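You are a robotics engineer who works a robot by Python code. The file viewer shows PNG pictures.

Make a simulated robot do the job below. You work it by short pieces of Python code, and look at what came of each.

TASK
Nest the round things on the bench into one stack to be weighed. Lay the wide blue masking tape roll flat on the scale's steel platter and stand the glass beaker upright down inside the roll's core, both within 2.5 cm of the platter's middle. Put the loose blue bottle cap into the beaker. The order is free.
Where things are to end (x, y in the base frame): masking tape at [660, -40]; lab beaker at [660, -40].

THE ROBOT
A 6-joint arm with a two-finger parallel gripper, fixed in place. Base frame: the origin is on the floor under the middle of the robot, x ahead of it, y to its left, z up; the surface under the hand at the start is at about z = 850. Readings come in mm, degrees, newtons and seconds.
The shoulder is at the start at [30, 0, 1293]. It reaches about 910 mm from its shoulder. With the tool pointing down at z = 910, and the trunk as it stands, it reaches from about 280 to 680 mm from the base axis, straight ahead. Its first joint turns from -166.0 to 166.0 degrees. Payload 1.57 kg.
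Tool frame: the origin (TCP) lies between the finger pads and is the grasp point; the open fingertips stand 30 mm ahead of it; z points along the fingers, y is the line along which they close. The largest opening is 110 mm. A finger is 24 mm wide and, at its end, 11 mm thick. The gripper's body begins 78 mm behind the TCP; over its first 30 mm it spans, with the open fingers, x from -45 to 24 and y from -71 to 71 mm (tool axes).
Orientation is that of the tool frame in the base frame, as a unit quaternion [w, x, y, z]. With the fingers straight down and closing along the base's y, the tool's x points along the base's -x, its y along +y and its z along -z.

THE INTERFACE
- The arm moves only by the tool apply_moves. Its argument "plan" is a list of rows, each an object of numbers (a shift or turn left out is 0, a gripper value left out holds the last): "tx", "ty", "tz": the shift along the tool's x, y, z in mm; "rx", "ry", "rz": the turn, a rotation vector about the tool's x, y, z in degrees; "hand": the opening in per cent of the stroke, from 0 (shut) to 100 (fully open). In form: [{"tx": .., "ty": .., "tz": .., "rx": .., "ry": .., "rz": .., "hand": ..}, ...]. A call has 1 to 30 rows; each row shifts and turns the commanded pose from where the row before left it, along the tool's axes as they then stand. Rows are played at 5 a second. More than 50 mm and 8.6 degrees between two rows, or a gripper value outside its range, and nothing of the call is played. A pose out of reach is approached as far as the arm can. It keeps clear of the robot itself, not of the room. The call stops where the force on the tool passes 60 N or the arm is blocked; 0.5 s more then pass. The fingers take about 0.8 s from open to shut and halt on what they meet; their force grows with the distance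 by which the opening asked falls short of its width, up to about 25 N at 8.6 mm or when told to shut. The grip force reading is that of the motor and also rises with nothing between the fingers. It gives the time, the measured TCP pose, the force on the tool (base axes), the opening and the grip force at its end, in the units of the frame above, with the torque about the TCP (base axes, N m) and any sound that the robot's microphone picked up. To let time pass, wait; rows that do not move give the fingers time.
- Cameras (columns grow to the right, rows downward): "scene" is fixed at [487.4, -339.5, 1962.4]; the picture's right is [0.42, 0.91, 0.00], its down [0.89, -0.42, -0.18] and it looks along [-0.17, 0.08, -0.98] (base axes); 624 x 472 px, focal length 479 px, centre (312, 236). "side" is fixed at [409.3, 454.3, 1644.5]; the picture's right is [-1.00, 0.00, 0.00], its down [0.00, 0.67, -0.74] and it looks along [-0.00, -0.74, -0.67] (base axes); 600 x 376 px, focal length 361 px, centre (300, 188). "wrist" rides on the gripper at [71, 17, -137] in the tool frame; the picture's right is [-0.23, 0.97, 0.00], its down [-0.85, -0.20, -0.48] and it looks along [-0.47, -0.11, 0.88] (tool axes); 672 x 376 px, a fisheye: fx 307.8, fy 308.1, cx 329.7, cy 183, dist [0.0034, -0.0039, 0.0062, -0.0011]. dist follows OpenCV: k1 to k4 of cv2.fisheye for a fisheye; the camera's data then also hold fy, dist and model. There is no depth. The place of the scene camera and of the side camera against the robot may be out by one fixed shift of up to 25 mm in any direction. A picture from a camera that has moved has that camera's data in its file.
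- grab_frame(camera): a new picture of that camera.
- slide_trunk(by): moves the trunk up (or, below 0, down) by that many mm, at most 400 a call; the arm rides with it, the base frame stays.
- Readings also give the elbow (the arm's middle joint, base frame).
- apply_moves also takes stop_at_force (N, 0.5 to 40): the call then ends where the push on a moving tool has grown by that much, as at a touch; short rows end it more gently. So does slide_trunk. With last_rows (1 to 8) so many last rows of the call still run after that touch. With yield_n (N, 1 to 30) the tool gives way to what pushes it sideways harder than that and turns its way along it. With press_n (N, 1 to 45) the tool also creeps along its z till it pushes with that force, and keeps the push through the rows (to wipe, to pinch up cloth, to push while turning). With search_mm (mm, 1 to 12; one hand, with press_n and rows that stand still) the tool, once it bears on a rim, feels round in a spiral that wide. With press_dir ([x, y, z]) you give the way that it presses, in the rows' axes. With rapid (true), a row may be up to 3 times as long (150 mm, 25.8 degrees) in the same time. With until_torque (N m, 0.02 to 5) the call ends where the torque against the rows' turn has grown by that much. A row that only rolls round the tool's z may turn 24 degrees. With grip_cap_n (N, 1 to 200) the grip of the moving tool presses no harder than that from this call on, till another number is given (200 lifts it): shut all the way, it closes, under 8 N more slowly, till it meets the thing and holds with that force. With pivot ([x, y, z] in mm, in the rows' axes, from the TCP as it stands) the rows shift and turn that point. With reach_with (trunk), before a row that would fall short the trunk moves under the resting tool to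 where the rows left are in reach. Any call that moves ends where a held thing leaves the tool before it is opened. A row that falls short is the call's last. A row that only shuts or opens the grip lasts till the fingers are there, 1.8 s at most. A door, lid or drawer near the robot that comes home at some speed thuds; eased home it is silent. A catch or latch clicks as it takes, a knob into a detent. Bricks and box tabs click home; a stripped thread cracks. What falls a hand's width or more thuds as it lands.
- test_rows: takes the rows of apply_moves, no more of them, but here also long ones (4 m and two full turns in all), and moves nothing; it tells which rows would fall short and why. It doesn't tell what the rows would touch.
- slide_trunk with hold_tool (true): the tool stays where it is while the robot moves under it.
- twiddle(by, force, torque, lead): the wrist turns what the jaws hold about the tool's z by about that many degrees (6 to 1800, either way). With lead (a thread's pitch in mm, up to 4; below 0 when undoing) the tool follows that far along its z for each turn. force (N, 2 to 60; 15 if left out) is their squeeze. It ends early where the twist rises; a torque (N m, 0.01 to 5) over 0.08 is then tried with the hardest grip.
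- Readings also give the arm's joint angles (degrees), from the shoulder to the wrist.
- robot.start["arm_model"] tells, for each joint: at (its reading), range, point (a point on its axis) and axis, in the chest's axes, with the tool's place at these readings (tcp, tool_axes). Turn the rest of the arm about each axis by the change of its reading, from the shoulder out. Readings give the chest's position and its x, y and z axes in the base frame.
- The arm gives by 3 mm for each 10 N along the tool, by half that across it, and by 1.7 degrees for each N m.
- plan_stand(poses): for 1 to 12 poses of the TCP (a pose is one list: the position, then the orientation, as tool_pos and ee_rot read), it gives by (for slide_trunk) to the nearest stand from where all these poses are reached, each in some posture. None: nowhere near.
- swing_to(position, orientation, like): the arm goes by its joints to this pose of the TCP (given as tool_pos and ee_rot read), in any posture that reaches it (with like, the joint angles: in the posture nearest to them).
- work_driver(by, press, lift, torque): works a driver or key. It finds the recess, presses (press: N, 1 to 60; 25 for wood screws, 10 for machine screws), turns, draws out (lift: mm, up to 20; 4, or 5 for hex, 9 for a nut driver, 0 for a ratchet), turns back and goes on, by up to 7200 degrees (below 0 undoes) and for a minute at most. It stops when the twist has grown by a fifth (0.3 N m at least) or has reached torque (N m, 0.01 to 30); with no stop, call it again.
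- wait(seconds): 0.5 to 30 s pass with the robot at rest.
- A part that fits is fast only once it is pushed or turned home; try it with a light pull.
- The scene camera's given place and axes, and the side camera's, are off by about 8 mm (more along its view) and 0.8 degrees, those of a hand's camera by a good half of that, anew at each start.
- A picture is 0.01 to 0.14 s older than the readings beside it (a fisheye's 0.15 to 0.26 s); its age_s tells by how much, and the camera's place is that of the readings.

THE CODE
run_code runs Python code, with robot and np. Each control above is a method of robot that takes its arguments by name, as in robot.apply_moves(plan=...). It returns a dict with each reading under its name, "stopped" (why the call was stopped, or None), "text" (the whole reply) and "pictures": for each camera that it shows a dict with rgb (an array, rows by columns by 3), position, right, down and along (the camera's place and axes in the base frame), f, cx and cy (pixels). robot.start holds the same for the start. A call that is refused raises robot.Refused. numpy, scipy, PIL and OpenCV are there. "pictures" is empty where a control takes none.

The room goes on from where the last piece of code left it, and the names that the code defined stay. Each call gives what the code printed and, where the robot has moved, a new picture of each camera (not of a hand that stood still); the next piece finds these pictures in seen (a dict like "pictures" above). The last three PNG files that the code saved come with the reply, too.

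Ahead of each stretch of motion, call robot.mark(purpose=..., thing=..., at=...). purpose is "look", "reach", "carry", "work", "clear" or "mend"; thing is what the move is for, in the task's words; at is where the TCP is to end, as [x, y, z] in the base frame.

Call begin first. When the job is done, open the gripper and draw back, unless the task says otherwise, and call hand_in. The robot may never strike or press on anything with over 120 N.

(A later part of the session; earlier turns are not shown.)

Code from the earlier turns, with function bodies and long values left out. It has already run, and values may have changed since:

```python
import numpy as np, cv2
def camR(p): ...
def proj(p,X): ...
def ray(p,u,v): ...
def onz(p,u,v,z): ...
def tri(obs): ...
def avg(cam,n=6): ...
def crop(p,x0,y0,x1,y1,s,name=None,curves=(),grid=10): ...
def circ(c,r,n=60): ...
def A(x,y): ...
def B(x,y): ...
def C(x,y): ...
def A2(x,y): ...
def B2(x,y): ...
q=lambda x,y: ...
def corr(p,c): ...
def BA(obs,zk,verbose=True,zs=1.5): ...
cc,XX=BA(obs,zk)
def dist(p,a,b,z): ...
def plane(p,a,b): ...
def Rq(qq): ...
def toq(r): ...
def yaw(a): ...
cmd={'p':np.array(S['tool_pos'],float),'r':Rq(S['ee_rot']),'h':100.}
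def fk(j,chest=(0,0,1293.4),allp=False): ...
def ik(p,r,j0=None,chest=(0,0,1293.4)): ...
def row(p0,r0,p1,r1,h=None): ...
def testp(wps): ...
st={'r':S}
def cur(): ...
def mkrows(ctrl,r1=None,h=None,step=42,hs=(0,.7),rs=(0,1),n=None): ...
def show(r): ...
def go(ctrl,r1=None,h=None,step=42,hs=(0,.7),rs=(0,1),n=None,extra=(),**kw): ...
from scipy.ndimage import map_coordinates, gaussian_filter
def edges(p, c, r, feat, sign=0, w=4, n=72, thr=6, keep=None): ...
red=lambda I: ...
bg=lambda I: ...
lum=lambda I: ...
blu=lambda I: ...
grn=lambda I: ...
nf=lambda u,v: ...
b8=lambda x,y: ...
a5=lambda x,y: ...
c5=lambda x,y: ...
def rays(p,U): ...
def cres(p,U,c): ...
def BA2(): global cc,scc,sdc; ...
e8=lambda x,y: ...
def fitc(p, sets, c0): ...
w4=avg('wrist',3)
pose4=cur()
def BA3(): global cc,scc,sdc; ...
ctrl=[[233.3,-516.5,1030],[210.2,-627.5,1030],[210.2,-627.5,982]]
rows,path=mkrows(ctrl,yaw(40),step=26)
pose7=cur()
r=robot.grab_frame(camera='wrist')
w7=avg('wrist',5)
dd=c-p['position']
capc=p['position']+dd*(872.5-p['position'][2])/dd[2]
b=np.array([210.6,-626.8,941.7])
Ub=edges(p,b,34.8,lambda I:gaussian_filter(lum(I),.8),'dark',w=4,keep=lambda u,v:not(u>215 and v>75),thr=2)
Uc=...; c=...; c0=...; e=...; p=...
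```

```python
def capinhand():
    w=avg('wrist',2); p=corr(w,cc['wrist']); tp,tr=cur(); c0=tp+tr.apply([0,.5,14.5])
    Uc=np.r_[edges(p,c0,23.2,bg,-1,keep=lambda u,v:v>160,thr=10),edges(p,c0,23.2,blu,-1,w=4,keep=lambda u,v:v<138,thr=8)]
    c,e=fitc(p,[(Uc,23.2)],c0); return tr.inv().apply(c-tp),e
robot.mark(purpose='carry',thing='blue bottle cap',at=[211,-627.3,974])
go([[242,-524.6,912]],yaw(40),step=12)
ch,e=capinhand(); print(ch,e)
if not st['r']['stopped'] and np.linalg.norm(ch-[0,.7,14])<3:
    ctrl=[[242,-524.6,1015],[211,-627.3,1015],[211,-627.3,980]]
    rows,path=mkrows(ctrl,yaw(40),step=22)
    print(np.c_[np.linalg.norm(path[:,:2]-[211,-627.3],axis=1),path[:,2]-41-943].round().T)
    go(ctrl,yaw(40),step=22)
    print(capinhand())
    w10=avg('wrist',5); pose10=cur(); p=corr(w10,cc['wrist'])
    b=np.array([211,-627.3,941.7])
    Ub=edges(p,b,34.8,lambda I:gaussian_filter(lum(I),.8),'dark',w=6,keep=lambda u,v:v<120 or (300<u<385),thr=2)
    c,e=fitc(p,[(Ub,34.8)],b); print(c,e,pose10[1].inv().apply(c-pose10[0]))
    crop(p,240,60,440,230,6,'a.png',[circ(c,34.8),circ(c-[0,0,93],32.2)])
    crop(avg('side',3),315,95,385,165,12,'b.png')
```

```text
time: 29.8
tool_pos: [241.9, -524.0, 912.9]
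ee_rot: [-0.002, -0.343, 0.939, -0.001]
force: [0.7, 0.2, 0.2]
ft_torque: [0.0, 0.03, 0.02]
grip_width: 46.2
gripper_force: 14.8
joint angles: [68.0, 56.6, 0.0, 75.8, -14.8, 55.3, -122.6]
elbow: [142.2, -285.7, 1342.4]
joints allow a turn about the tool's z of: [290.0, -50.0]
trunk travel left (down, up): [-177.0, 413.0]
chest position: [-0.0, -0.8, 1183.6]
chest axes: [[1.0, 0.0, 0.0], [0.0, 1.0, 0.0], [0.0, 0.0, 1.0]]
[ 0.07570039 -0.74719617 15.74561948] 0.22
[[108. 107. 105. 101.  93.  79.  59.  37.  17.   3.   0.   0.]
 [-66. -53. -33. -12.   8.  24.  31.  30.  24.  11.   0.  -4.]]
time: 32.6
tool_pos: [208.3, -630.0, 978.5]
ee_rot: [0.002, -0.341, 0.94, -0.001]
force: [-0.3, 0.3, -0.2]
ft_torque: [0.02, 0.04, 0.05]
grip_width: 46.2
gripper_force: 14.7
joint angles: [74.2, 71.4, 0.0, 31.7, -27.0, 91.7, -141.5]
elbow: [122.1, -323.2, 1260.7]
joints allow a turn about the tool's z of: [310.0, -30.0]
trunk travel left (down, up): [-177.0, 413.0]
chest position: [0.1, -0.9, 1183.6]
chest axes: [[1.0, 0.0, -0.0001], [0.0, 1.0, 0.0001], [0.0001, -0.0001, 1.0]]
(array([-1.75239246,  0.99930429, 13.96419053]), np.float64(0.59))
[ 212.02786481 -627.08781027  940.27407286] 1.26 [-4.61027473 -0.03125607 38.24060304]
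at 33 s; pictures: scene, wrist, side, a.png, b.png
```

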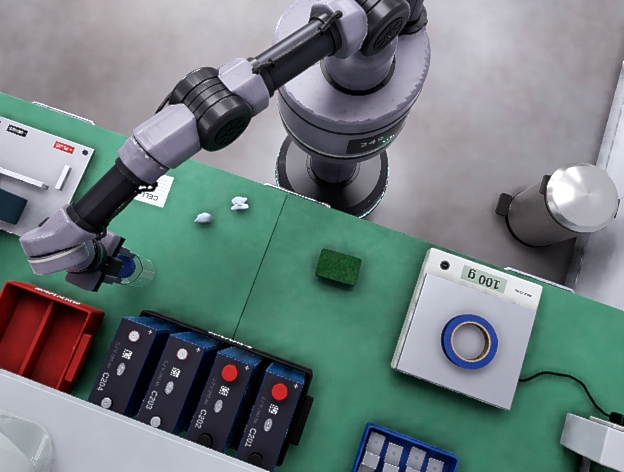

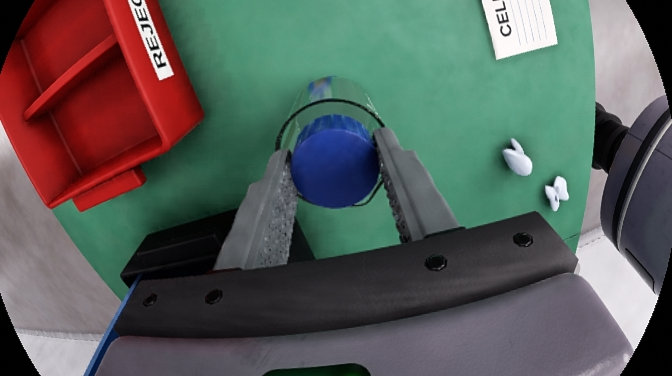

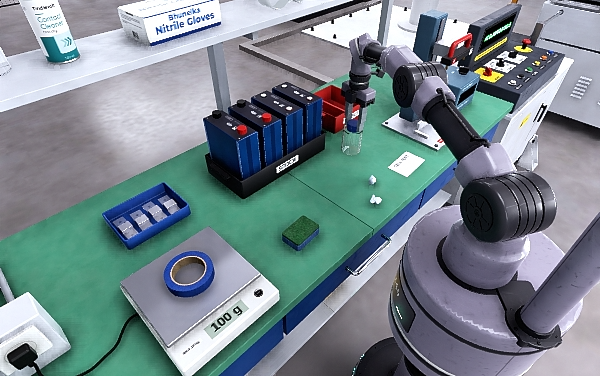

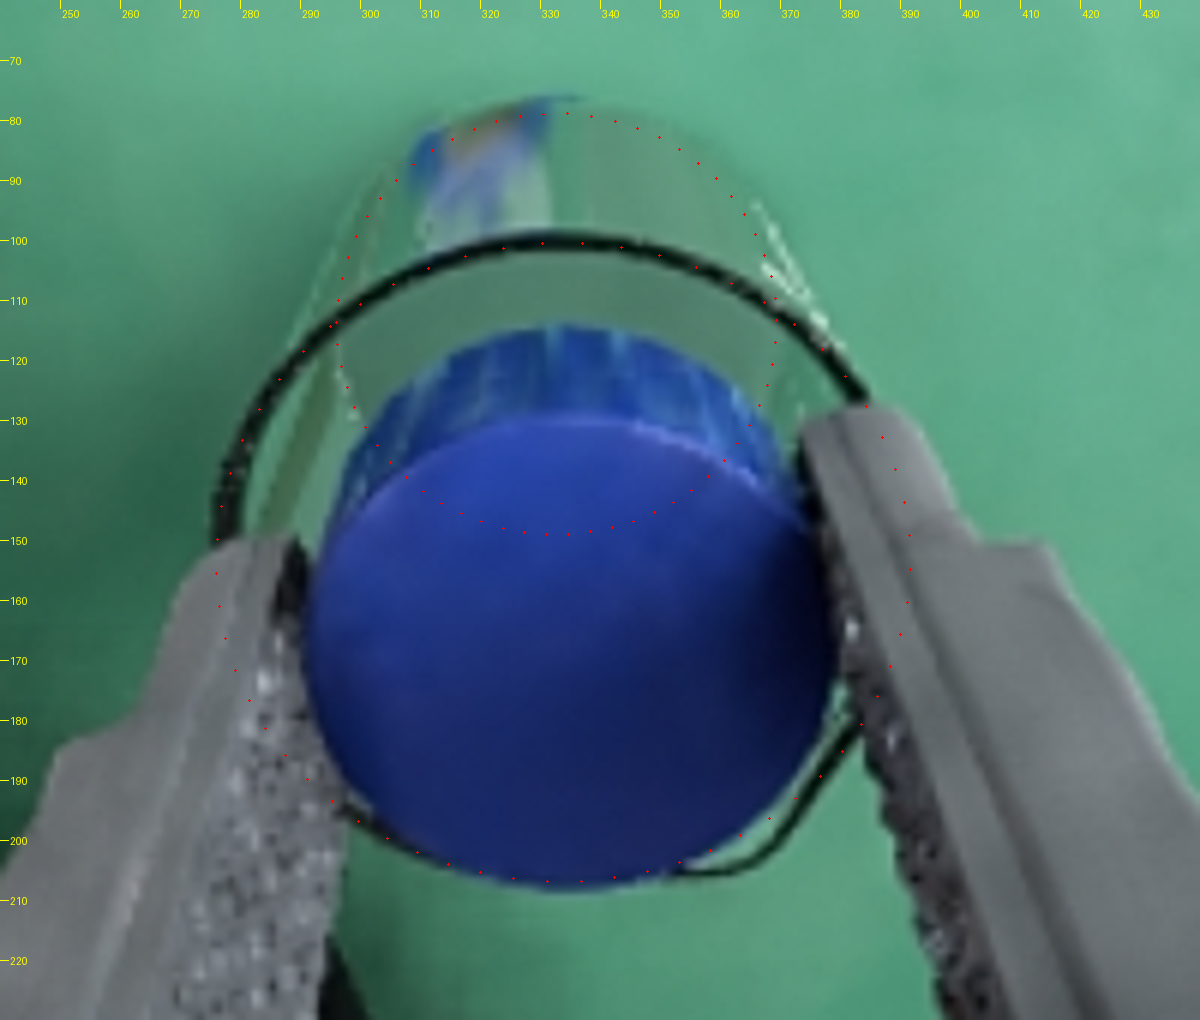

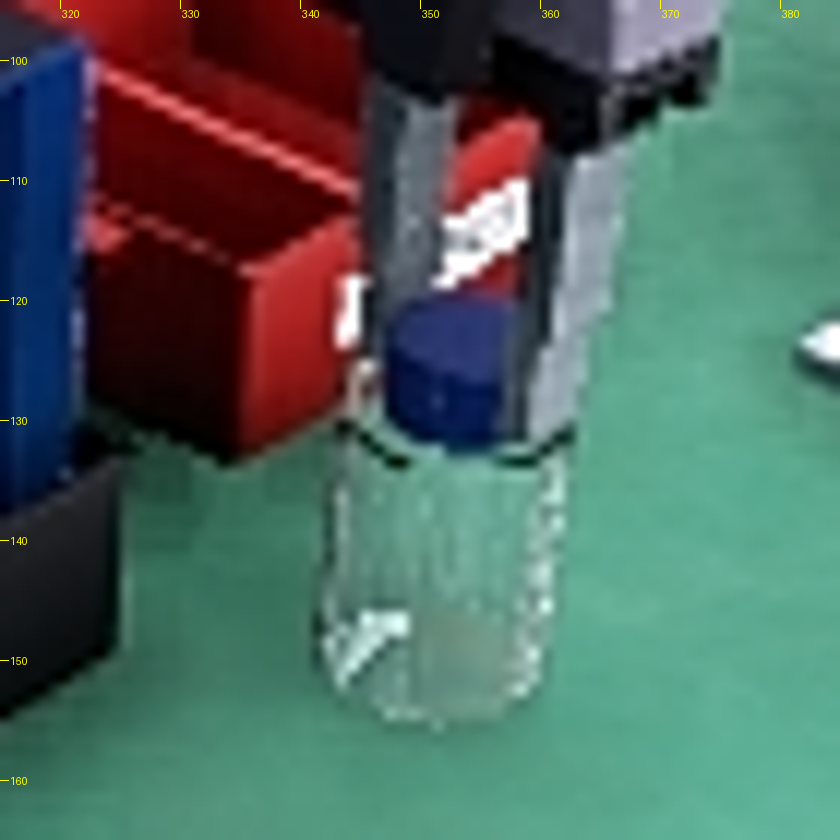

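```python
robot.mark(purpose='carry',thing='blue bottle cap',at=[211.5,-627.2,974])
show(robot.apply_moves(plan=[{'tx':-2.3,'tz':2},{'tx':-1.7,'tz':2.3}]))
tp,tr=cur()
if not st['r']['stopped'] and 972.8<tp[2]<976.5 and np.linalg.norm(tp[:2]-[211.5,-627.2])<4 and abs(st['r']['force'][2])<1.5:
    robot.mark(purpose='clear',thing='blue bottle cap',at=[float(v) for v in tp])
    show(robot.apply_moves(plan=[{'hand':48},{'hand':84}])); cmd['h']=84
    w11=avg('wrist',5); pose11=cur(); p=corr(w11,cc['wrist'])
    b=np.array([211.5,-627.2,941])
    Ub=edges(p,b,34.8,lambda I:gaussian_filter(lum(I),.8),'dark',w=5,keep=lambda u,v:not(u>340 and v>175),thr=2)
    c,e=fitc(p,[(Ub,34.8)],b); print(c,e,pose11[1].inv().apply(c-pose11[0]))
    crop(p,240,60,440,230,6,'a.png',[circ(c,34.8),circ(c-[0,0,93],32.2)])
    crop(avg('side',3),315,95,385,165,12,'b.png')
```

```text
time: 33.3
tool_pos: [212.2, -625.1, 975.0]
ee_rot: [0.002, -0.341, 0.94, -0.001]
force: [-1.2, 0.6, 1.3]
ft_torque: [0.08, 0.07, 0.08]
grip_width: 46.2
gripper_force: 15.3
joint angles: [73.8, 70.6, 0.0, 34.2, -26.2, 89.7, -140.2]
elbow: [122.9, -324.2, 1262.7]
joints allow a turn about the tool's z of: [310.0, -30.0]
trunk travel left (down, up): [-177.0, 413.0]
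chest position: [-0.2, -0.6, 1183.7]
chest axes: [[1.0, 0.0, 0.0002], [0.0, 1.0, -0.0002], [-0.0002, 0.0002, 1.0]]
time: 35.1
tool_pos: [213.8, -625.3, 974.6]
ee_rot: [0.004, -0.342, 0.94, -0.002]
force: [-0.4, -0.3, 0.7]
mean force: [-0.4, 0.06, 2.19]
ft_torque: [0.03, 0.01, 0.02]
grip_width: 91.9
gripper_force: 0.2
joint angles: [73.9, 70.2, 0.0, 35.1, -25.6, 88.7, -140.0]
elbow: [125.6, -322.3, 1265.7]
joints allow a turn about the tool's z of: [310.0, -30.0]
trunk travel left (down, up): [-177.0, 413.0]
chest position: [-0.0, -0.7, 1183.6]
chest axes: [[1.0, 0.0, 0.0], [0.0, 1.0, -0.0001], [0.0, 0.0001, 1.0]]
[ 212.02958069 -629.25380292  941.26316956] 2.88 [ 4.10213885 -1.67536017 33.32381778]
at 35 s; pictures: scene, wrist, side, a.png, b.png
```

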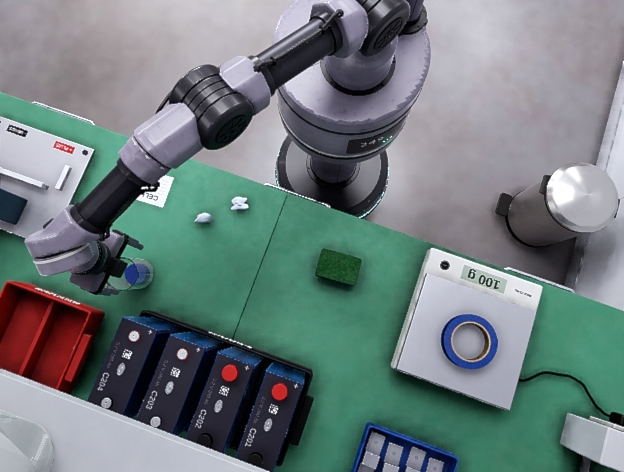

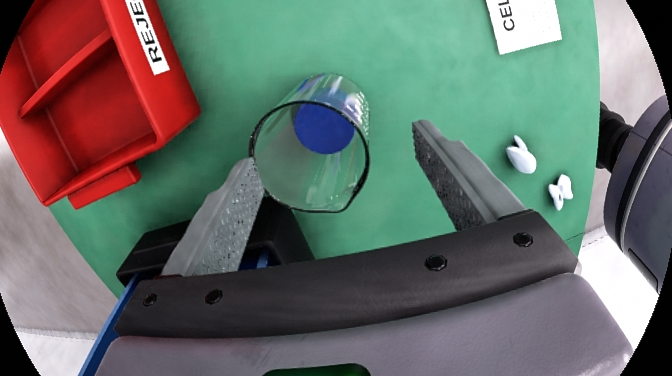

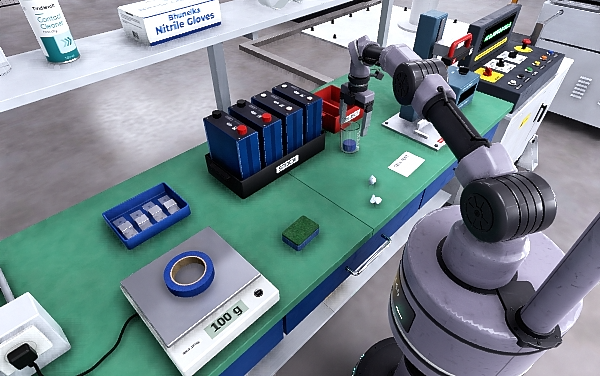

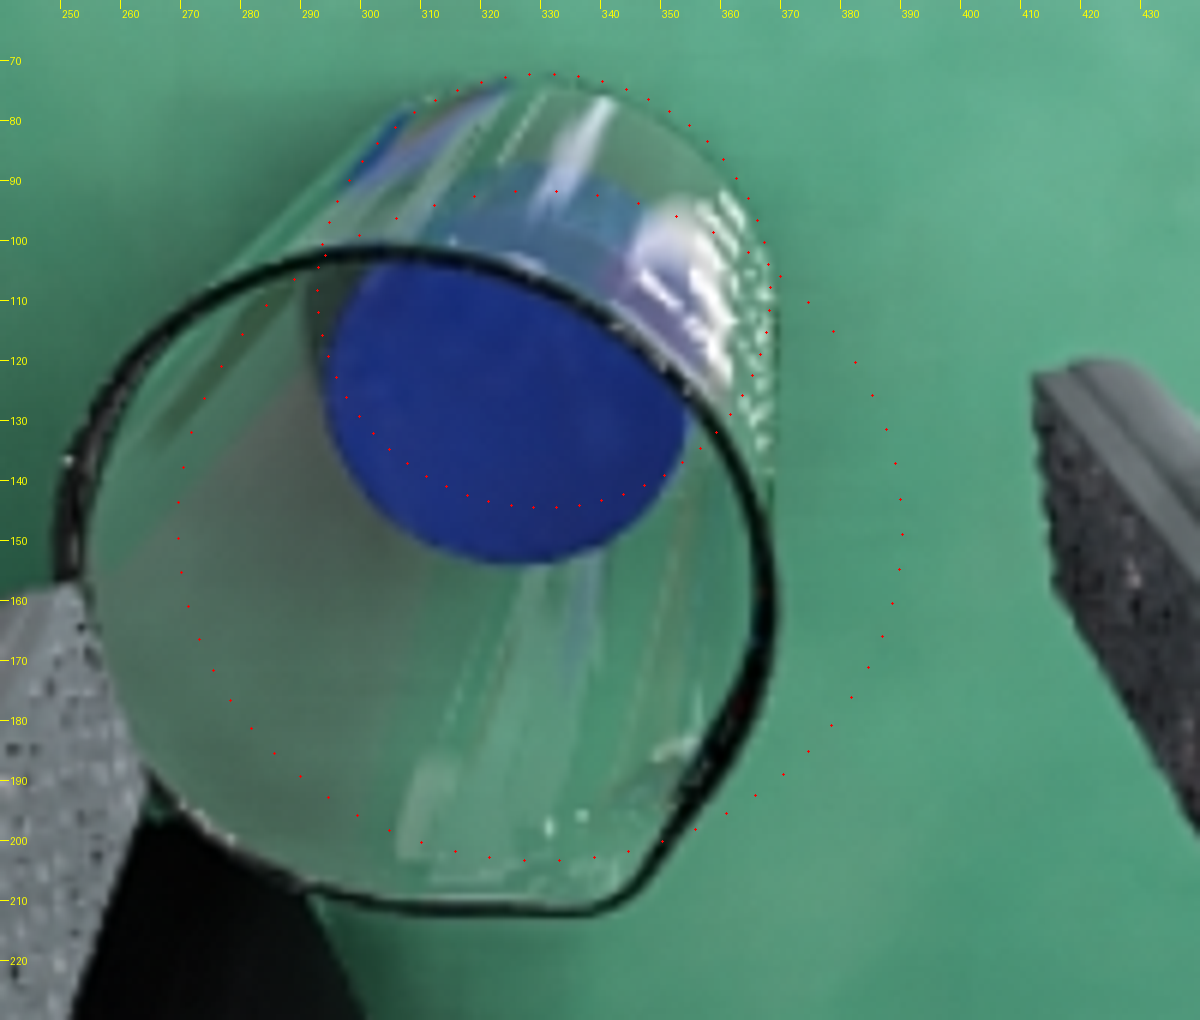

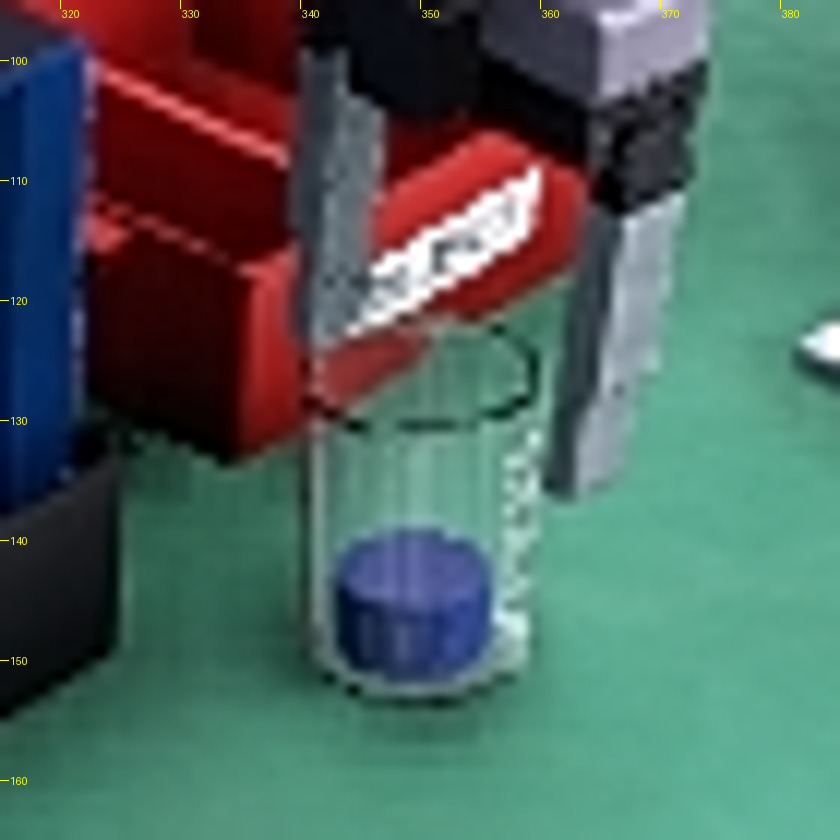

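```python
w12=avg('wrist',5); p=corr(w12,cc['wrist']); tp,tr=cur()
g6=lambda x,y:(240+x/6,60+y/6)
U=np.array([g6(*a) for a in [(68,550),(85,450),(140,360),(250,278),(380,252),(520,277),(630,333),(720,430),(762,550),(762,640),(200,818),(290,872)]])
c,e=fitc(p,[(U,34.8)],[220,-637,943]); print(c,e,tr.inv().apply(c-tp))
crop(p,200,60,440,240,6,'a.png',[circ(c,34.8)])
crop(avg('side',4),315,95,385,165,12,'b.png')
crop(avg('scene',4),90,230,170,310,12,'c.png')
```

```text
[ 223.37626232 -638.00378779  938.2489302 ] 0.64 [  1.04985679 -15.65105714  36.44768184]
at 35 s; pictures: a.png, b.png, c.png
```

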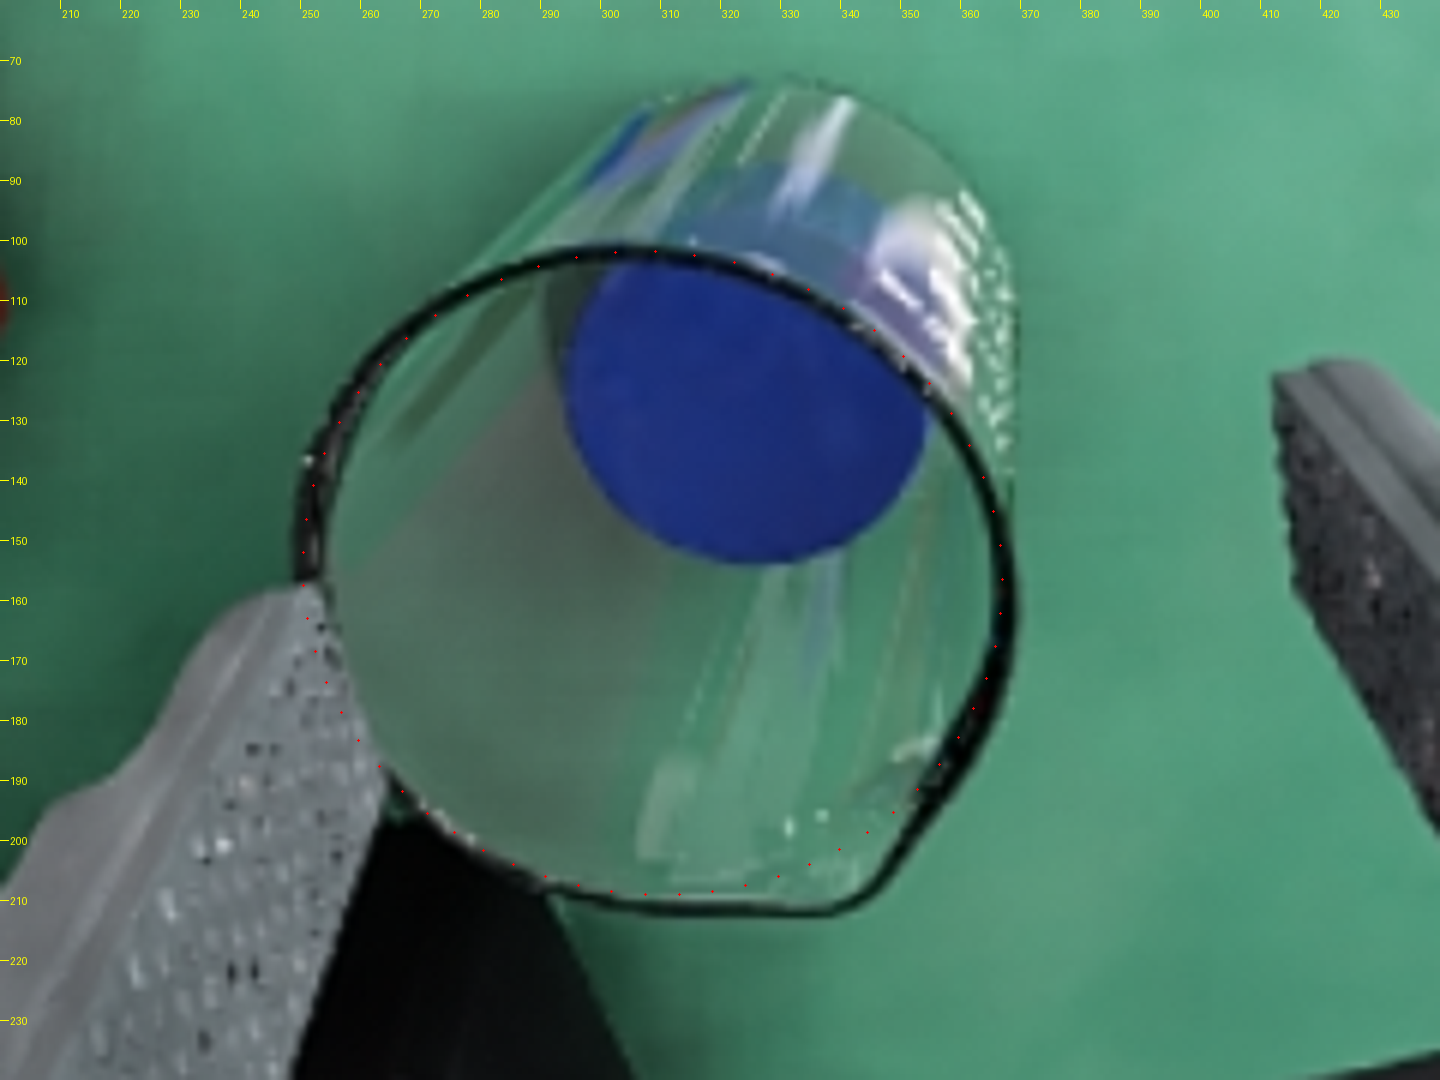

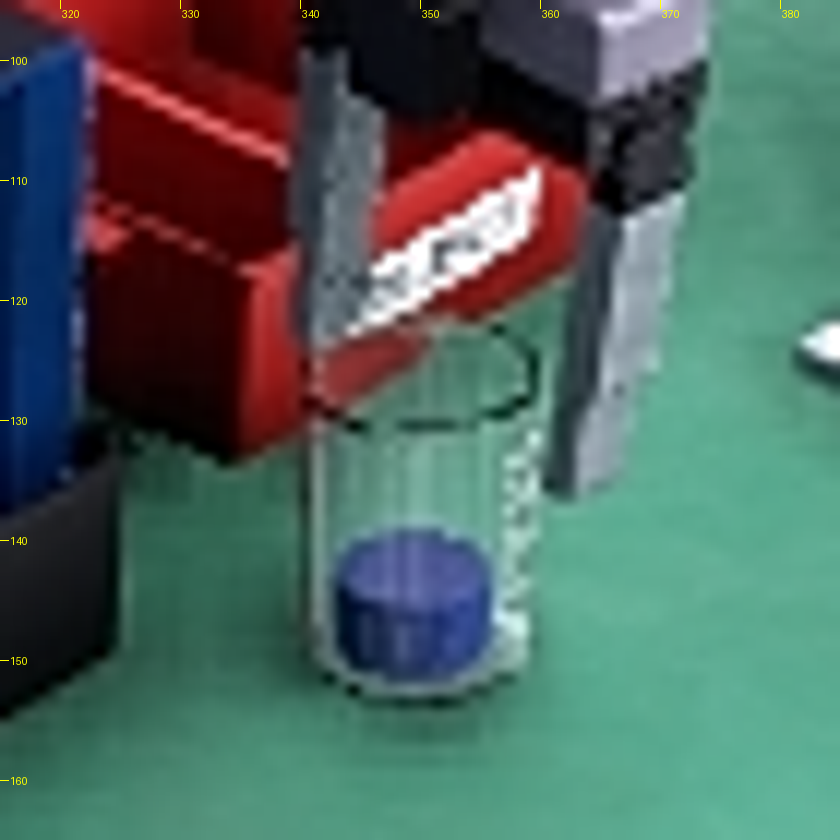

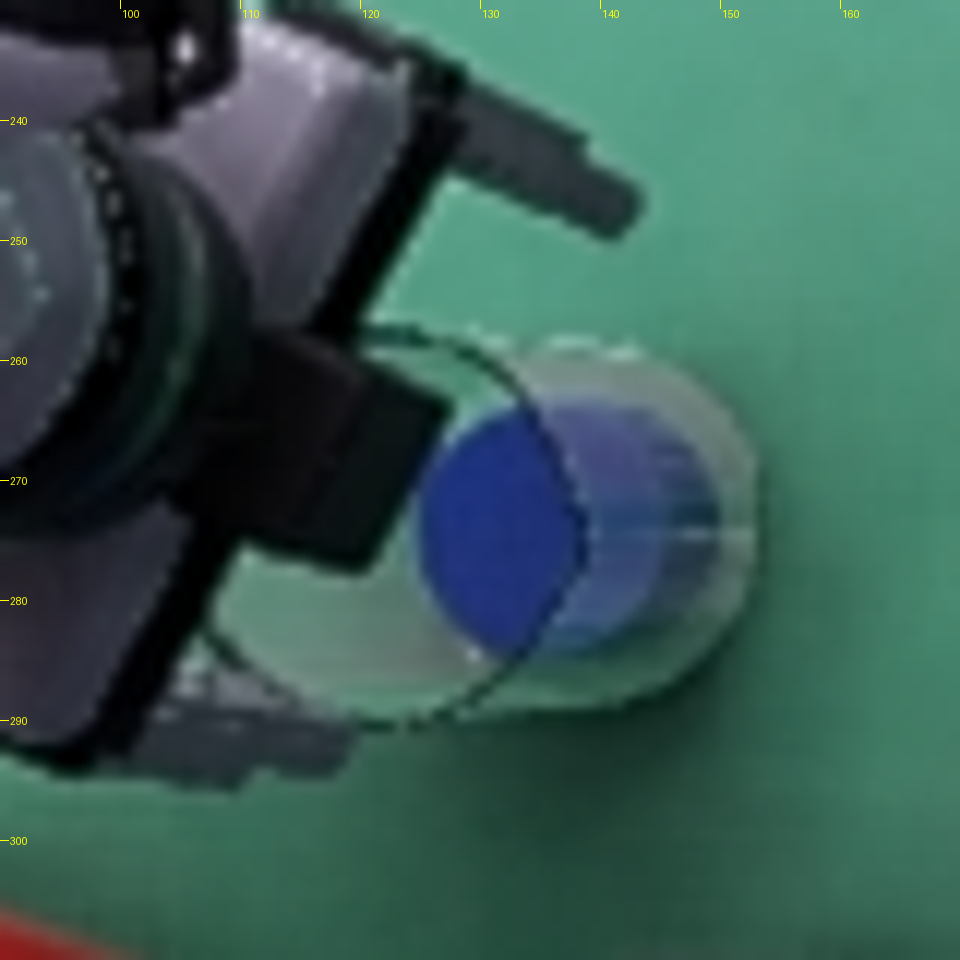

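```python
tp,tr=cur()
robot.mark(purpose='mend',thing='glass beaker',at=[float(v) for v in tp+tr.apply([0,13,-7])])
show(robot.apply_moves(plan=[{'ty':1.5,'tz':-.2},{'ty':2.5,'tz':-.4},{'ty':2.5,'tz':-.4},{'ty':2.5,'tz':-.4},{'ty':2,'tz':-.4},{'ty':1.2,'tz':-.7},{'ty':.8,'tz':-1.5},{'tz':-3}]))
w13=avg('wrist',5); p=corr(w13,cc['wrist']); tp,tr=cur()
b=np.array([211.5,-627.2,941])
Ub=edges(p,b,34.8,lambda I:gaussian_filter(lum(I),.8),'dark',w=9,keep=lambda u,v:not(u>315 and v>175) and not(u<268 and v>150),thr=4)
c,e=fitc(p,[(Ub,34.8)],b); print(c,e,tr.inv().apply(c-tp))
crop(p,200,50,440,230,6,'a.png',[circ(c,34.8),circ(c-[0,0,93],32.2)])
crop(avg('side',3),315,95,385,165,12,'b.png')
```

```text
time: 37.0
tool_pos: [204.4, -614.7, 982.5]
ee_rot: [0.004, -0.342, 0.94, -0.002]
force: [-0.5, 0.1, -0.1]
ft_torque: [-0.03, 0.01, 0.03]
grip_width: 92.2
gripper_force: 0.1
joint angles: [74.3, 65.3, 0.0, 43.7, -23.8, 83.9, -138.6]
elbow: [117.7, -314.4, 1293.3]
joints allow a turn about the tool's z of: [310.0, -30.0]
trunk travel left (down, up): [-177.0, 413.0]
chest position: [-0.0, -0.8, 1183.6]
chest axes: [[1.0, 0.0, 0.0], [0.0, 1.0, 0.0], [0.0, 0.0, 1.0]]
[ 214.67270159 -630.53939503  944.95579422] 3.02 [  2.53854072 -18.49332511  37.65016545]
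at 37 s; pictures: scene, wrist, side, a.png, b.png
```

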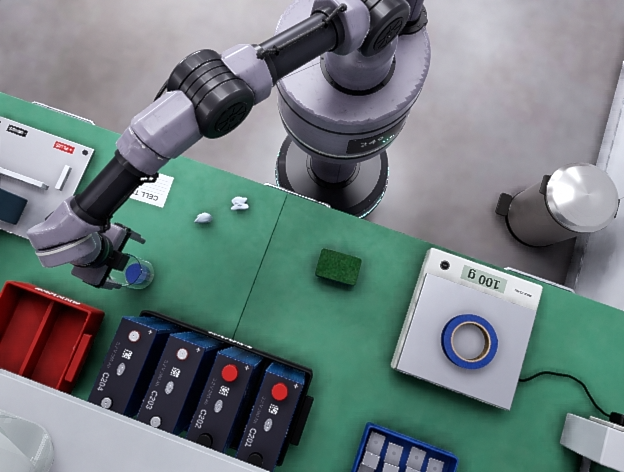

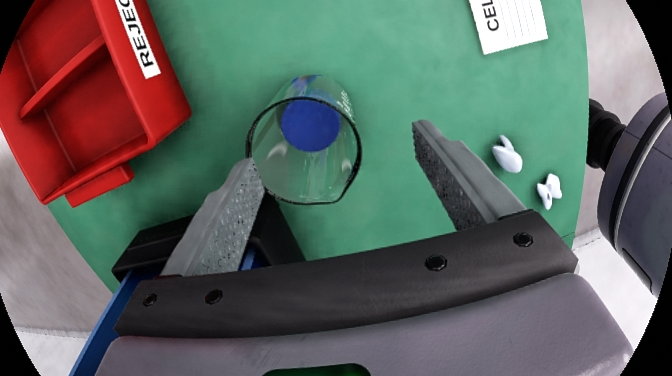

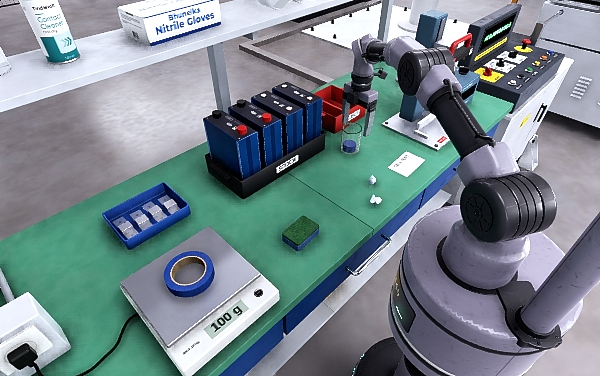

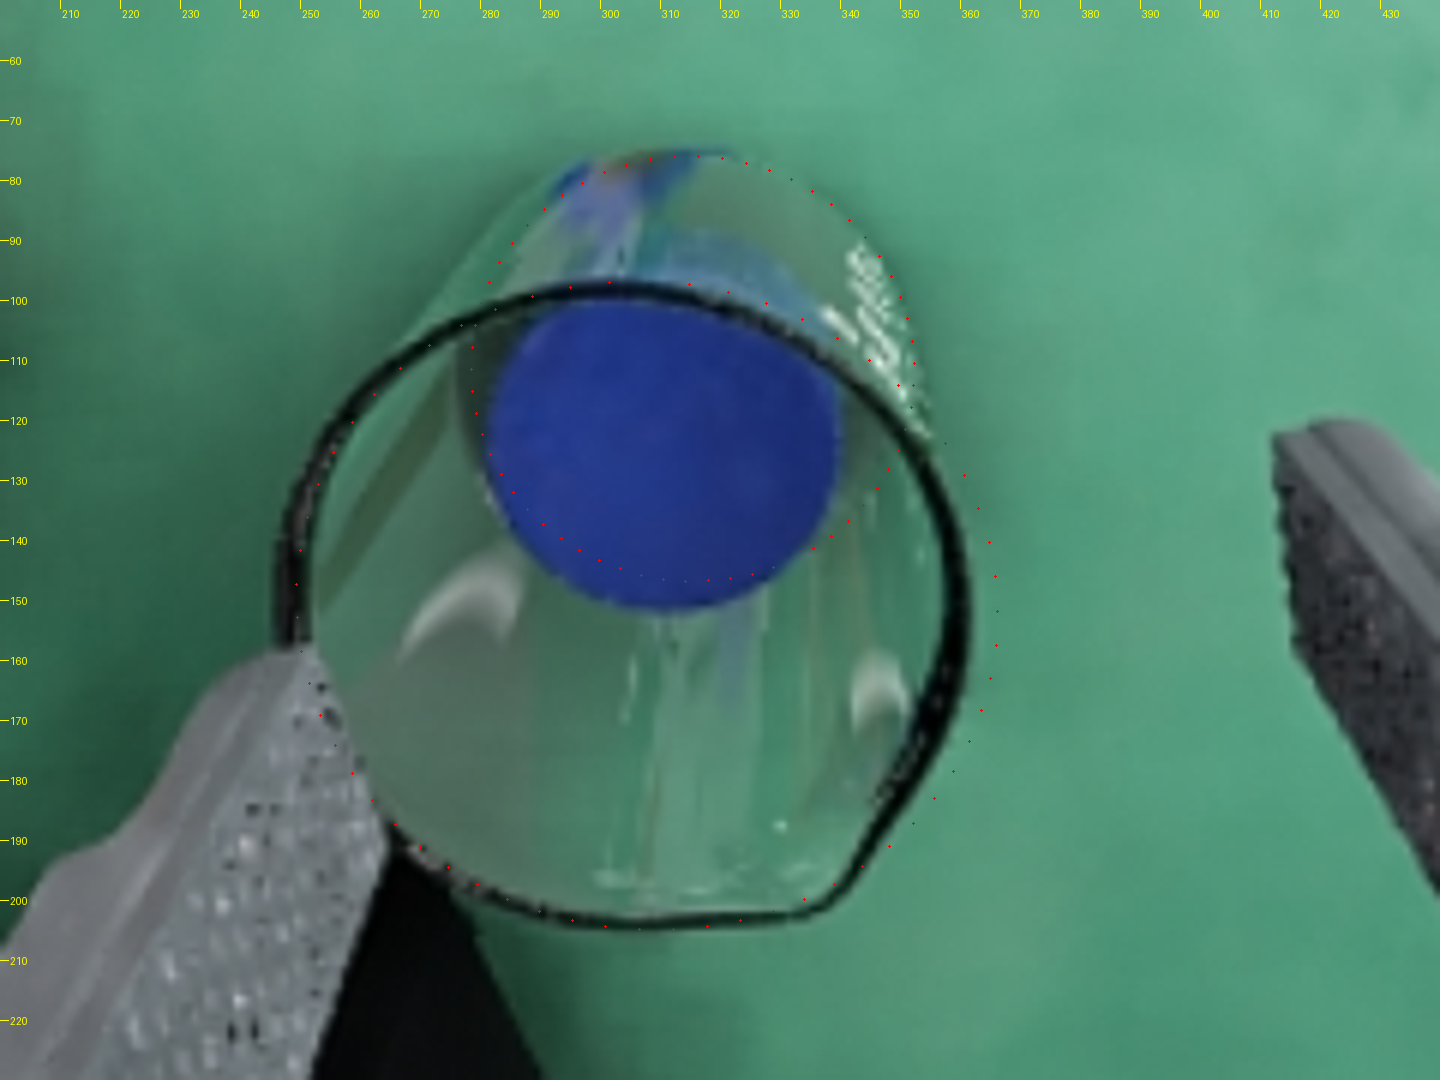

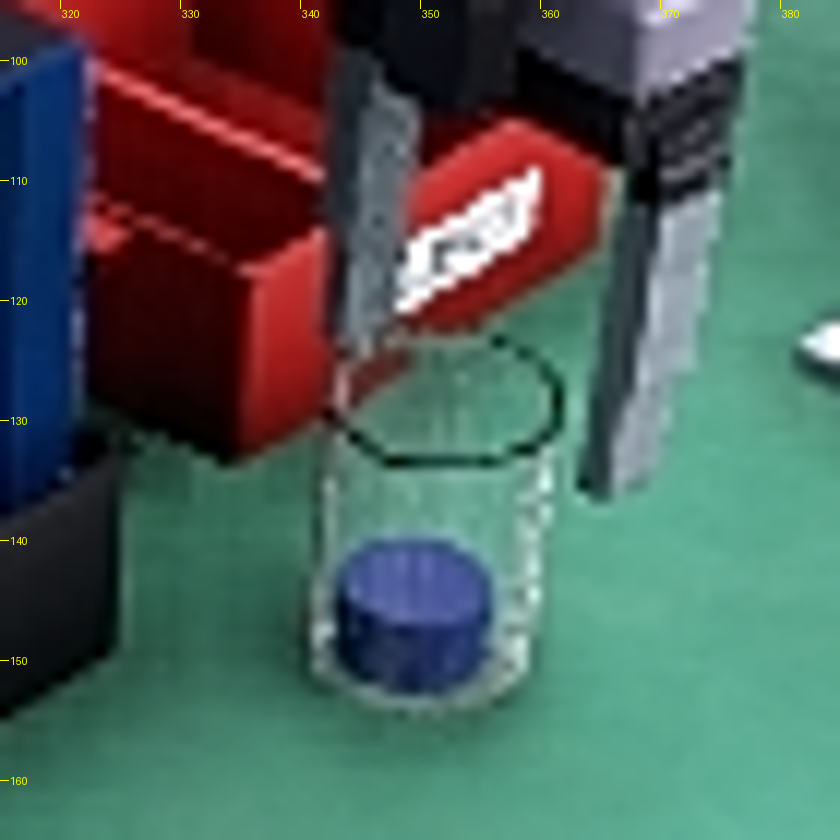

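```python
g6=lambda x,y:(200+x/6,50+y/6)
U=np.array([g6(*a) for a in [(291,600),(305,490),(370,392),(480,316),(610,288),(760,318),(870,395),(935,485),(958,600),(940,710),(450,888),(560,920)]])
c,e=fitc(p,[(U,34.8)],[216,-631,941]); print(c,e)
rimf=lambda I:gaussian_filter(grn(I)+blu(I),1.2)
for i in range(2):
    Ub=edges(p,c,34.8,rimf,'dark',w=3,keep=lambda u,v:not(u>305 and v>170) and not(u<268 and v>150),thr=3)
    c,e=fitc(p,[(Ub,34.8)],c); print(len(Ub),c,e,tr.inv().apply(c-tp))
Bk=c
# tape on the platter from the fixed cameras and last wrist view
s1=corr(avg('scene',4),cc['scene']); s2=corr(avg('side',4),cc['side'])
for pc in (s1,s2):
    c0=np.array([659,-37,933.])
    U=edges(pc,c0,39.5,lambda I:I[...,2]-I[...,0],'dark',w=2.5,n=36,thr=5); c,e=fitc(pc,[(U,39.5)],c0); dd=c-pc['position']; print(pc['position']+dd*(933-pc['position'][2])/dd[2],e)
pp=corr(w4,cc['wrist']); c0=pose4[0]+[0,-46.2,-10.5]; k=lambda u,v: not(245<u<330 and v>150)
print(fitc(pp,[(edges(pp,c0,41.2,red,-1,w=4,keep=k,thr=20),41.),(edges(pp,c0,56.1,bg,-1,w=5,keep=lambda u,v:u<240 and v>150,thr=10),55.9)],c0))
print(testp([([Bk[0],Bk[1],975],yaw(40)),([Bk[0],Bk[1],925],yaw(40)),([Bk[0],Bk[1],990],yaw(40)),([300,-450,1050],yaw(40)),([659,-37,1050],yaw(40)),([659,-37,985],yaw(40))]))
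```

```text
[ 217.68841493 -632.16726006  940.26191918] 0.99
45 [ 218.02112589 -632.35784154  939.84643352] 0.6 [  1.17300601 -22.00504155  42.79092631]
47 [ 217.95410055 -632.40024034  940.31973191] 0.81 [  1.24869472 -21.9975319   42.31709487]
[660.37168555 -39.88590224 933.        ] 0.1
[660.39658901 -39.82437679 933.        ] 0.15
(array([659.25819605, -37.8880907 , 934.59399823]), np.float64(0.15))
would fall short: row 1, 2, 3 (row 1: the arm is stretched; short by 124.0 mm and 15.0 degrees; another posture of the arm reaches the last pose; with reach_with the robot looks for a place from which the rows are in reach)
at 37 s; pictures: scene, wrist, side
```

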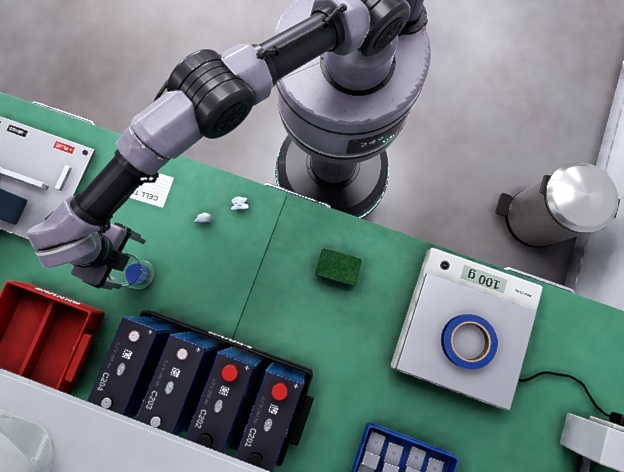

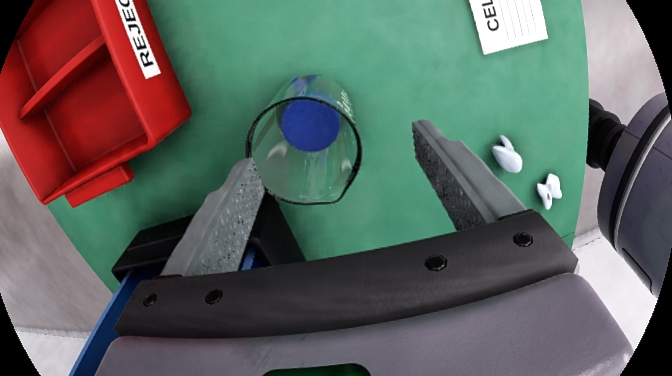

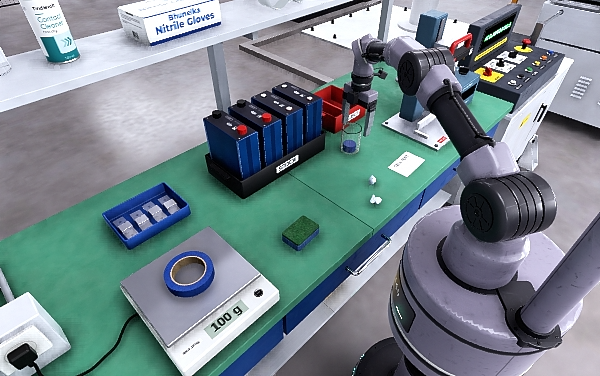

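```python
cmd['p'],cmd['r']=cur()
print(testp([([Bk[0],Bk[1],975],yaw(40)),([Bk[0],Bk[1],920],yaw(40)),([Bk[0],Bk[1],975],yaw(40)),([300,-450,1050],yaw(40)),([659,-37,1050],yaw(40)),([659,-37,980],yaw(40))]))
for z in (900,920,950,980,1000): print(z,ik(np.array([Bk[0],Bk[1],z]),yaw(40),st['r']['joint angles'],chest=(0,-.8,1183.6)))
rows,path=mkrows([[Bk[0],Bk[1],982],[Bk[0],Bk[1],965],[Bk[0],Bk[1],922]],yaw(40),step=15); print(path.round(1))
```

```text
every row is in reach
900 (array([  73.4,   81.5,    0. ,   25. ,  -25.5,   87.4, -139. ]), 0.0)
920 (array([  73.4,   79.1,    0. ,   26.4,  -26.1,   88.7, -139.5]), 0.0)
950 (array([  73.4,   76.3,    0. ,   26.8,  -27.3,   91.8, -140.7]), 0.0)
980 (array([  73.4,   74.5,    0. ,   25.1,  -29.2,   96.4, -142.6]), 0.0)
1000 (array([  73.4,   74.1,    0. ,   22.4,  -31. ,  100.5, -144.4]), 0.0)
[[ 206.6 -617.6  982.4]
 [ 211.7 -624.2  981.4]
 [ 217.9 -632.4  974.2]
 [ 218.  -632.4  959.7]
 [ 218.  -632.4  945.2]
 [ 218.  -632.4  932.6]
 [ 218.  -632.4  924.9]
 [ 218.  -632.4  922. ]]
at 37 s; pictures: scene, wrist, side
```

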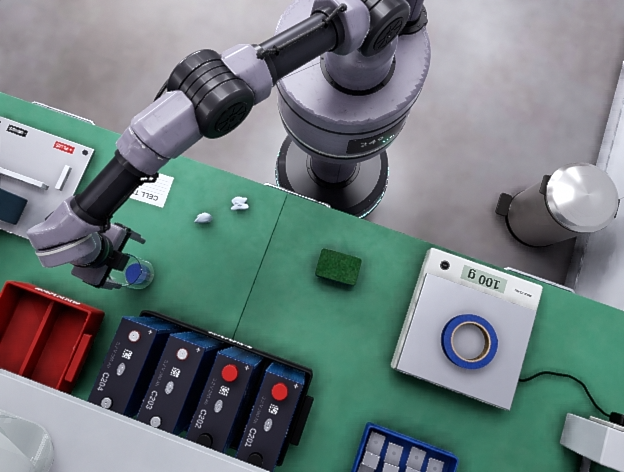

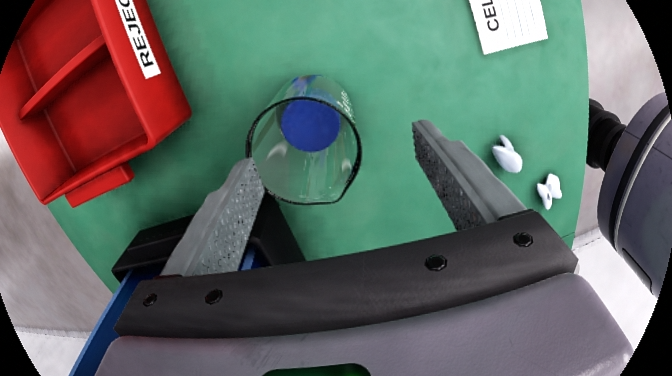

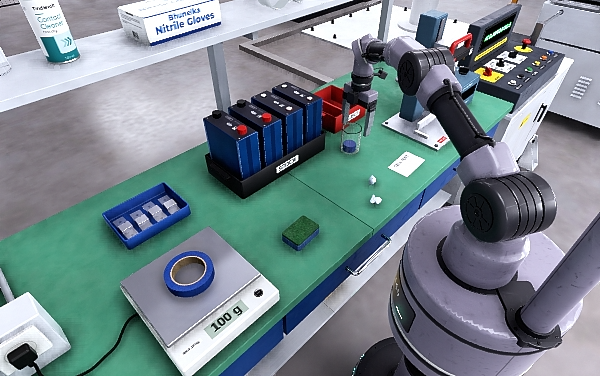

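```python
robot.mark(purpose='reach',thing='glass beaker',at=[float(Bk[0]),float(Bk[1]),922])
go([[Bk[0],Bk[1],983],[Bk[0],Bk[1],972],[Bk[0],Bk[1],922]],yaw(40),step=13)
w14=avg('wrist',4); p=corr(w14,cc['wrist']); tp,tr=cur()
c=np.array([Bk[0],Bk[1],941.])
for w in (8,3):
    Ub=edges(p,c,34.8,rimf,'dark',w=w,keep=lambda u,v:not(u>335 and v>205),thr=6)
    c,e=fitc(p,[(Ub,34.8)],c); print(len(Ub),c,e,tr.inv().apply(c-tp))
crop(p,200,60,470,290,5,'a.png',[circ(c,34.8),circ(c-[0,0,93],32.2)])
```

```text
time: 39.2
tool_pos: [217.2, -632.8, 921.2]
ee_rot: [0.0, -0.342, 0.94, 0.001]
force: [0.8, -0.3, -0.1]
ft_torque: [0.0, 0.04, -0.01]
grip_width: 92.2
gripper_force: 0.0
joint angles: [73.6, 81.7, 0.0, 20.6, -27.8, 93.1, -141.3]
elbow: [126.5, -330.6, 1197.5]
joints allow a turn about the tool's z of: [310.0, -30.0]
trunk travel left (down, up): [-177.0, 413.0]
chest position: [-0.0, -0.9, 1183.6]
chest axes: [[1.0, 0.0, 0.0], [0.0, 1.0, 0.0001], [0.0, -0.0001, 1.0]]
52 [ 216.63756989 -631.43043492  939.11751658] 1.43 [ -0.46139073   1.44444541 -17.91452295]
51 [ 216.65829419 -631.35205798  938.88715561] 1.05 [ -0.52747708   1.49074778 -17.68402934]
at 39 s; pictures: scene, wrist, side, a.png
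```

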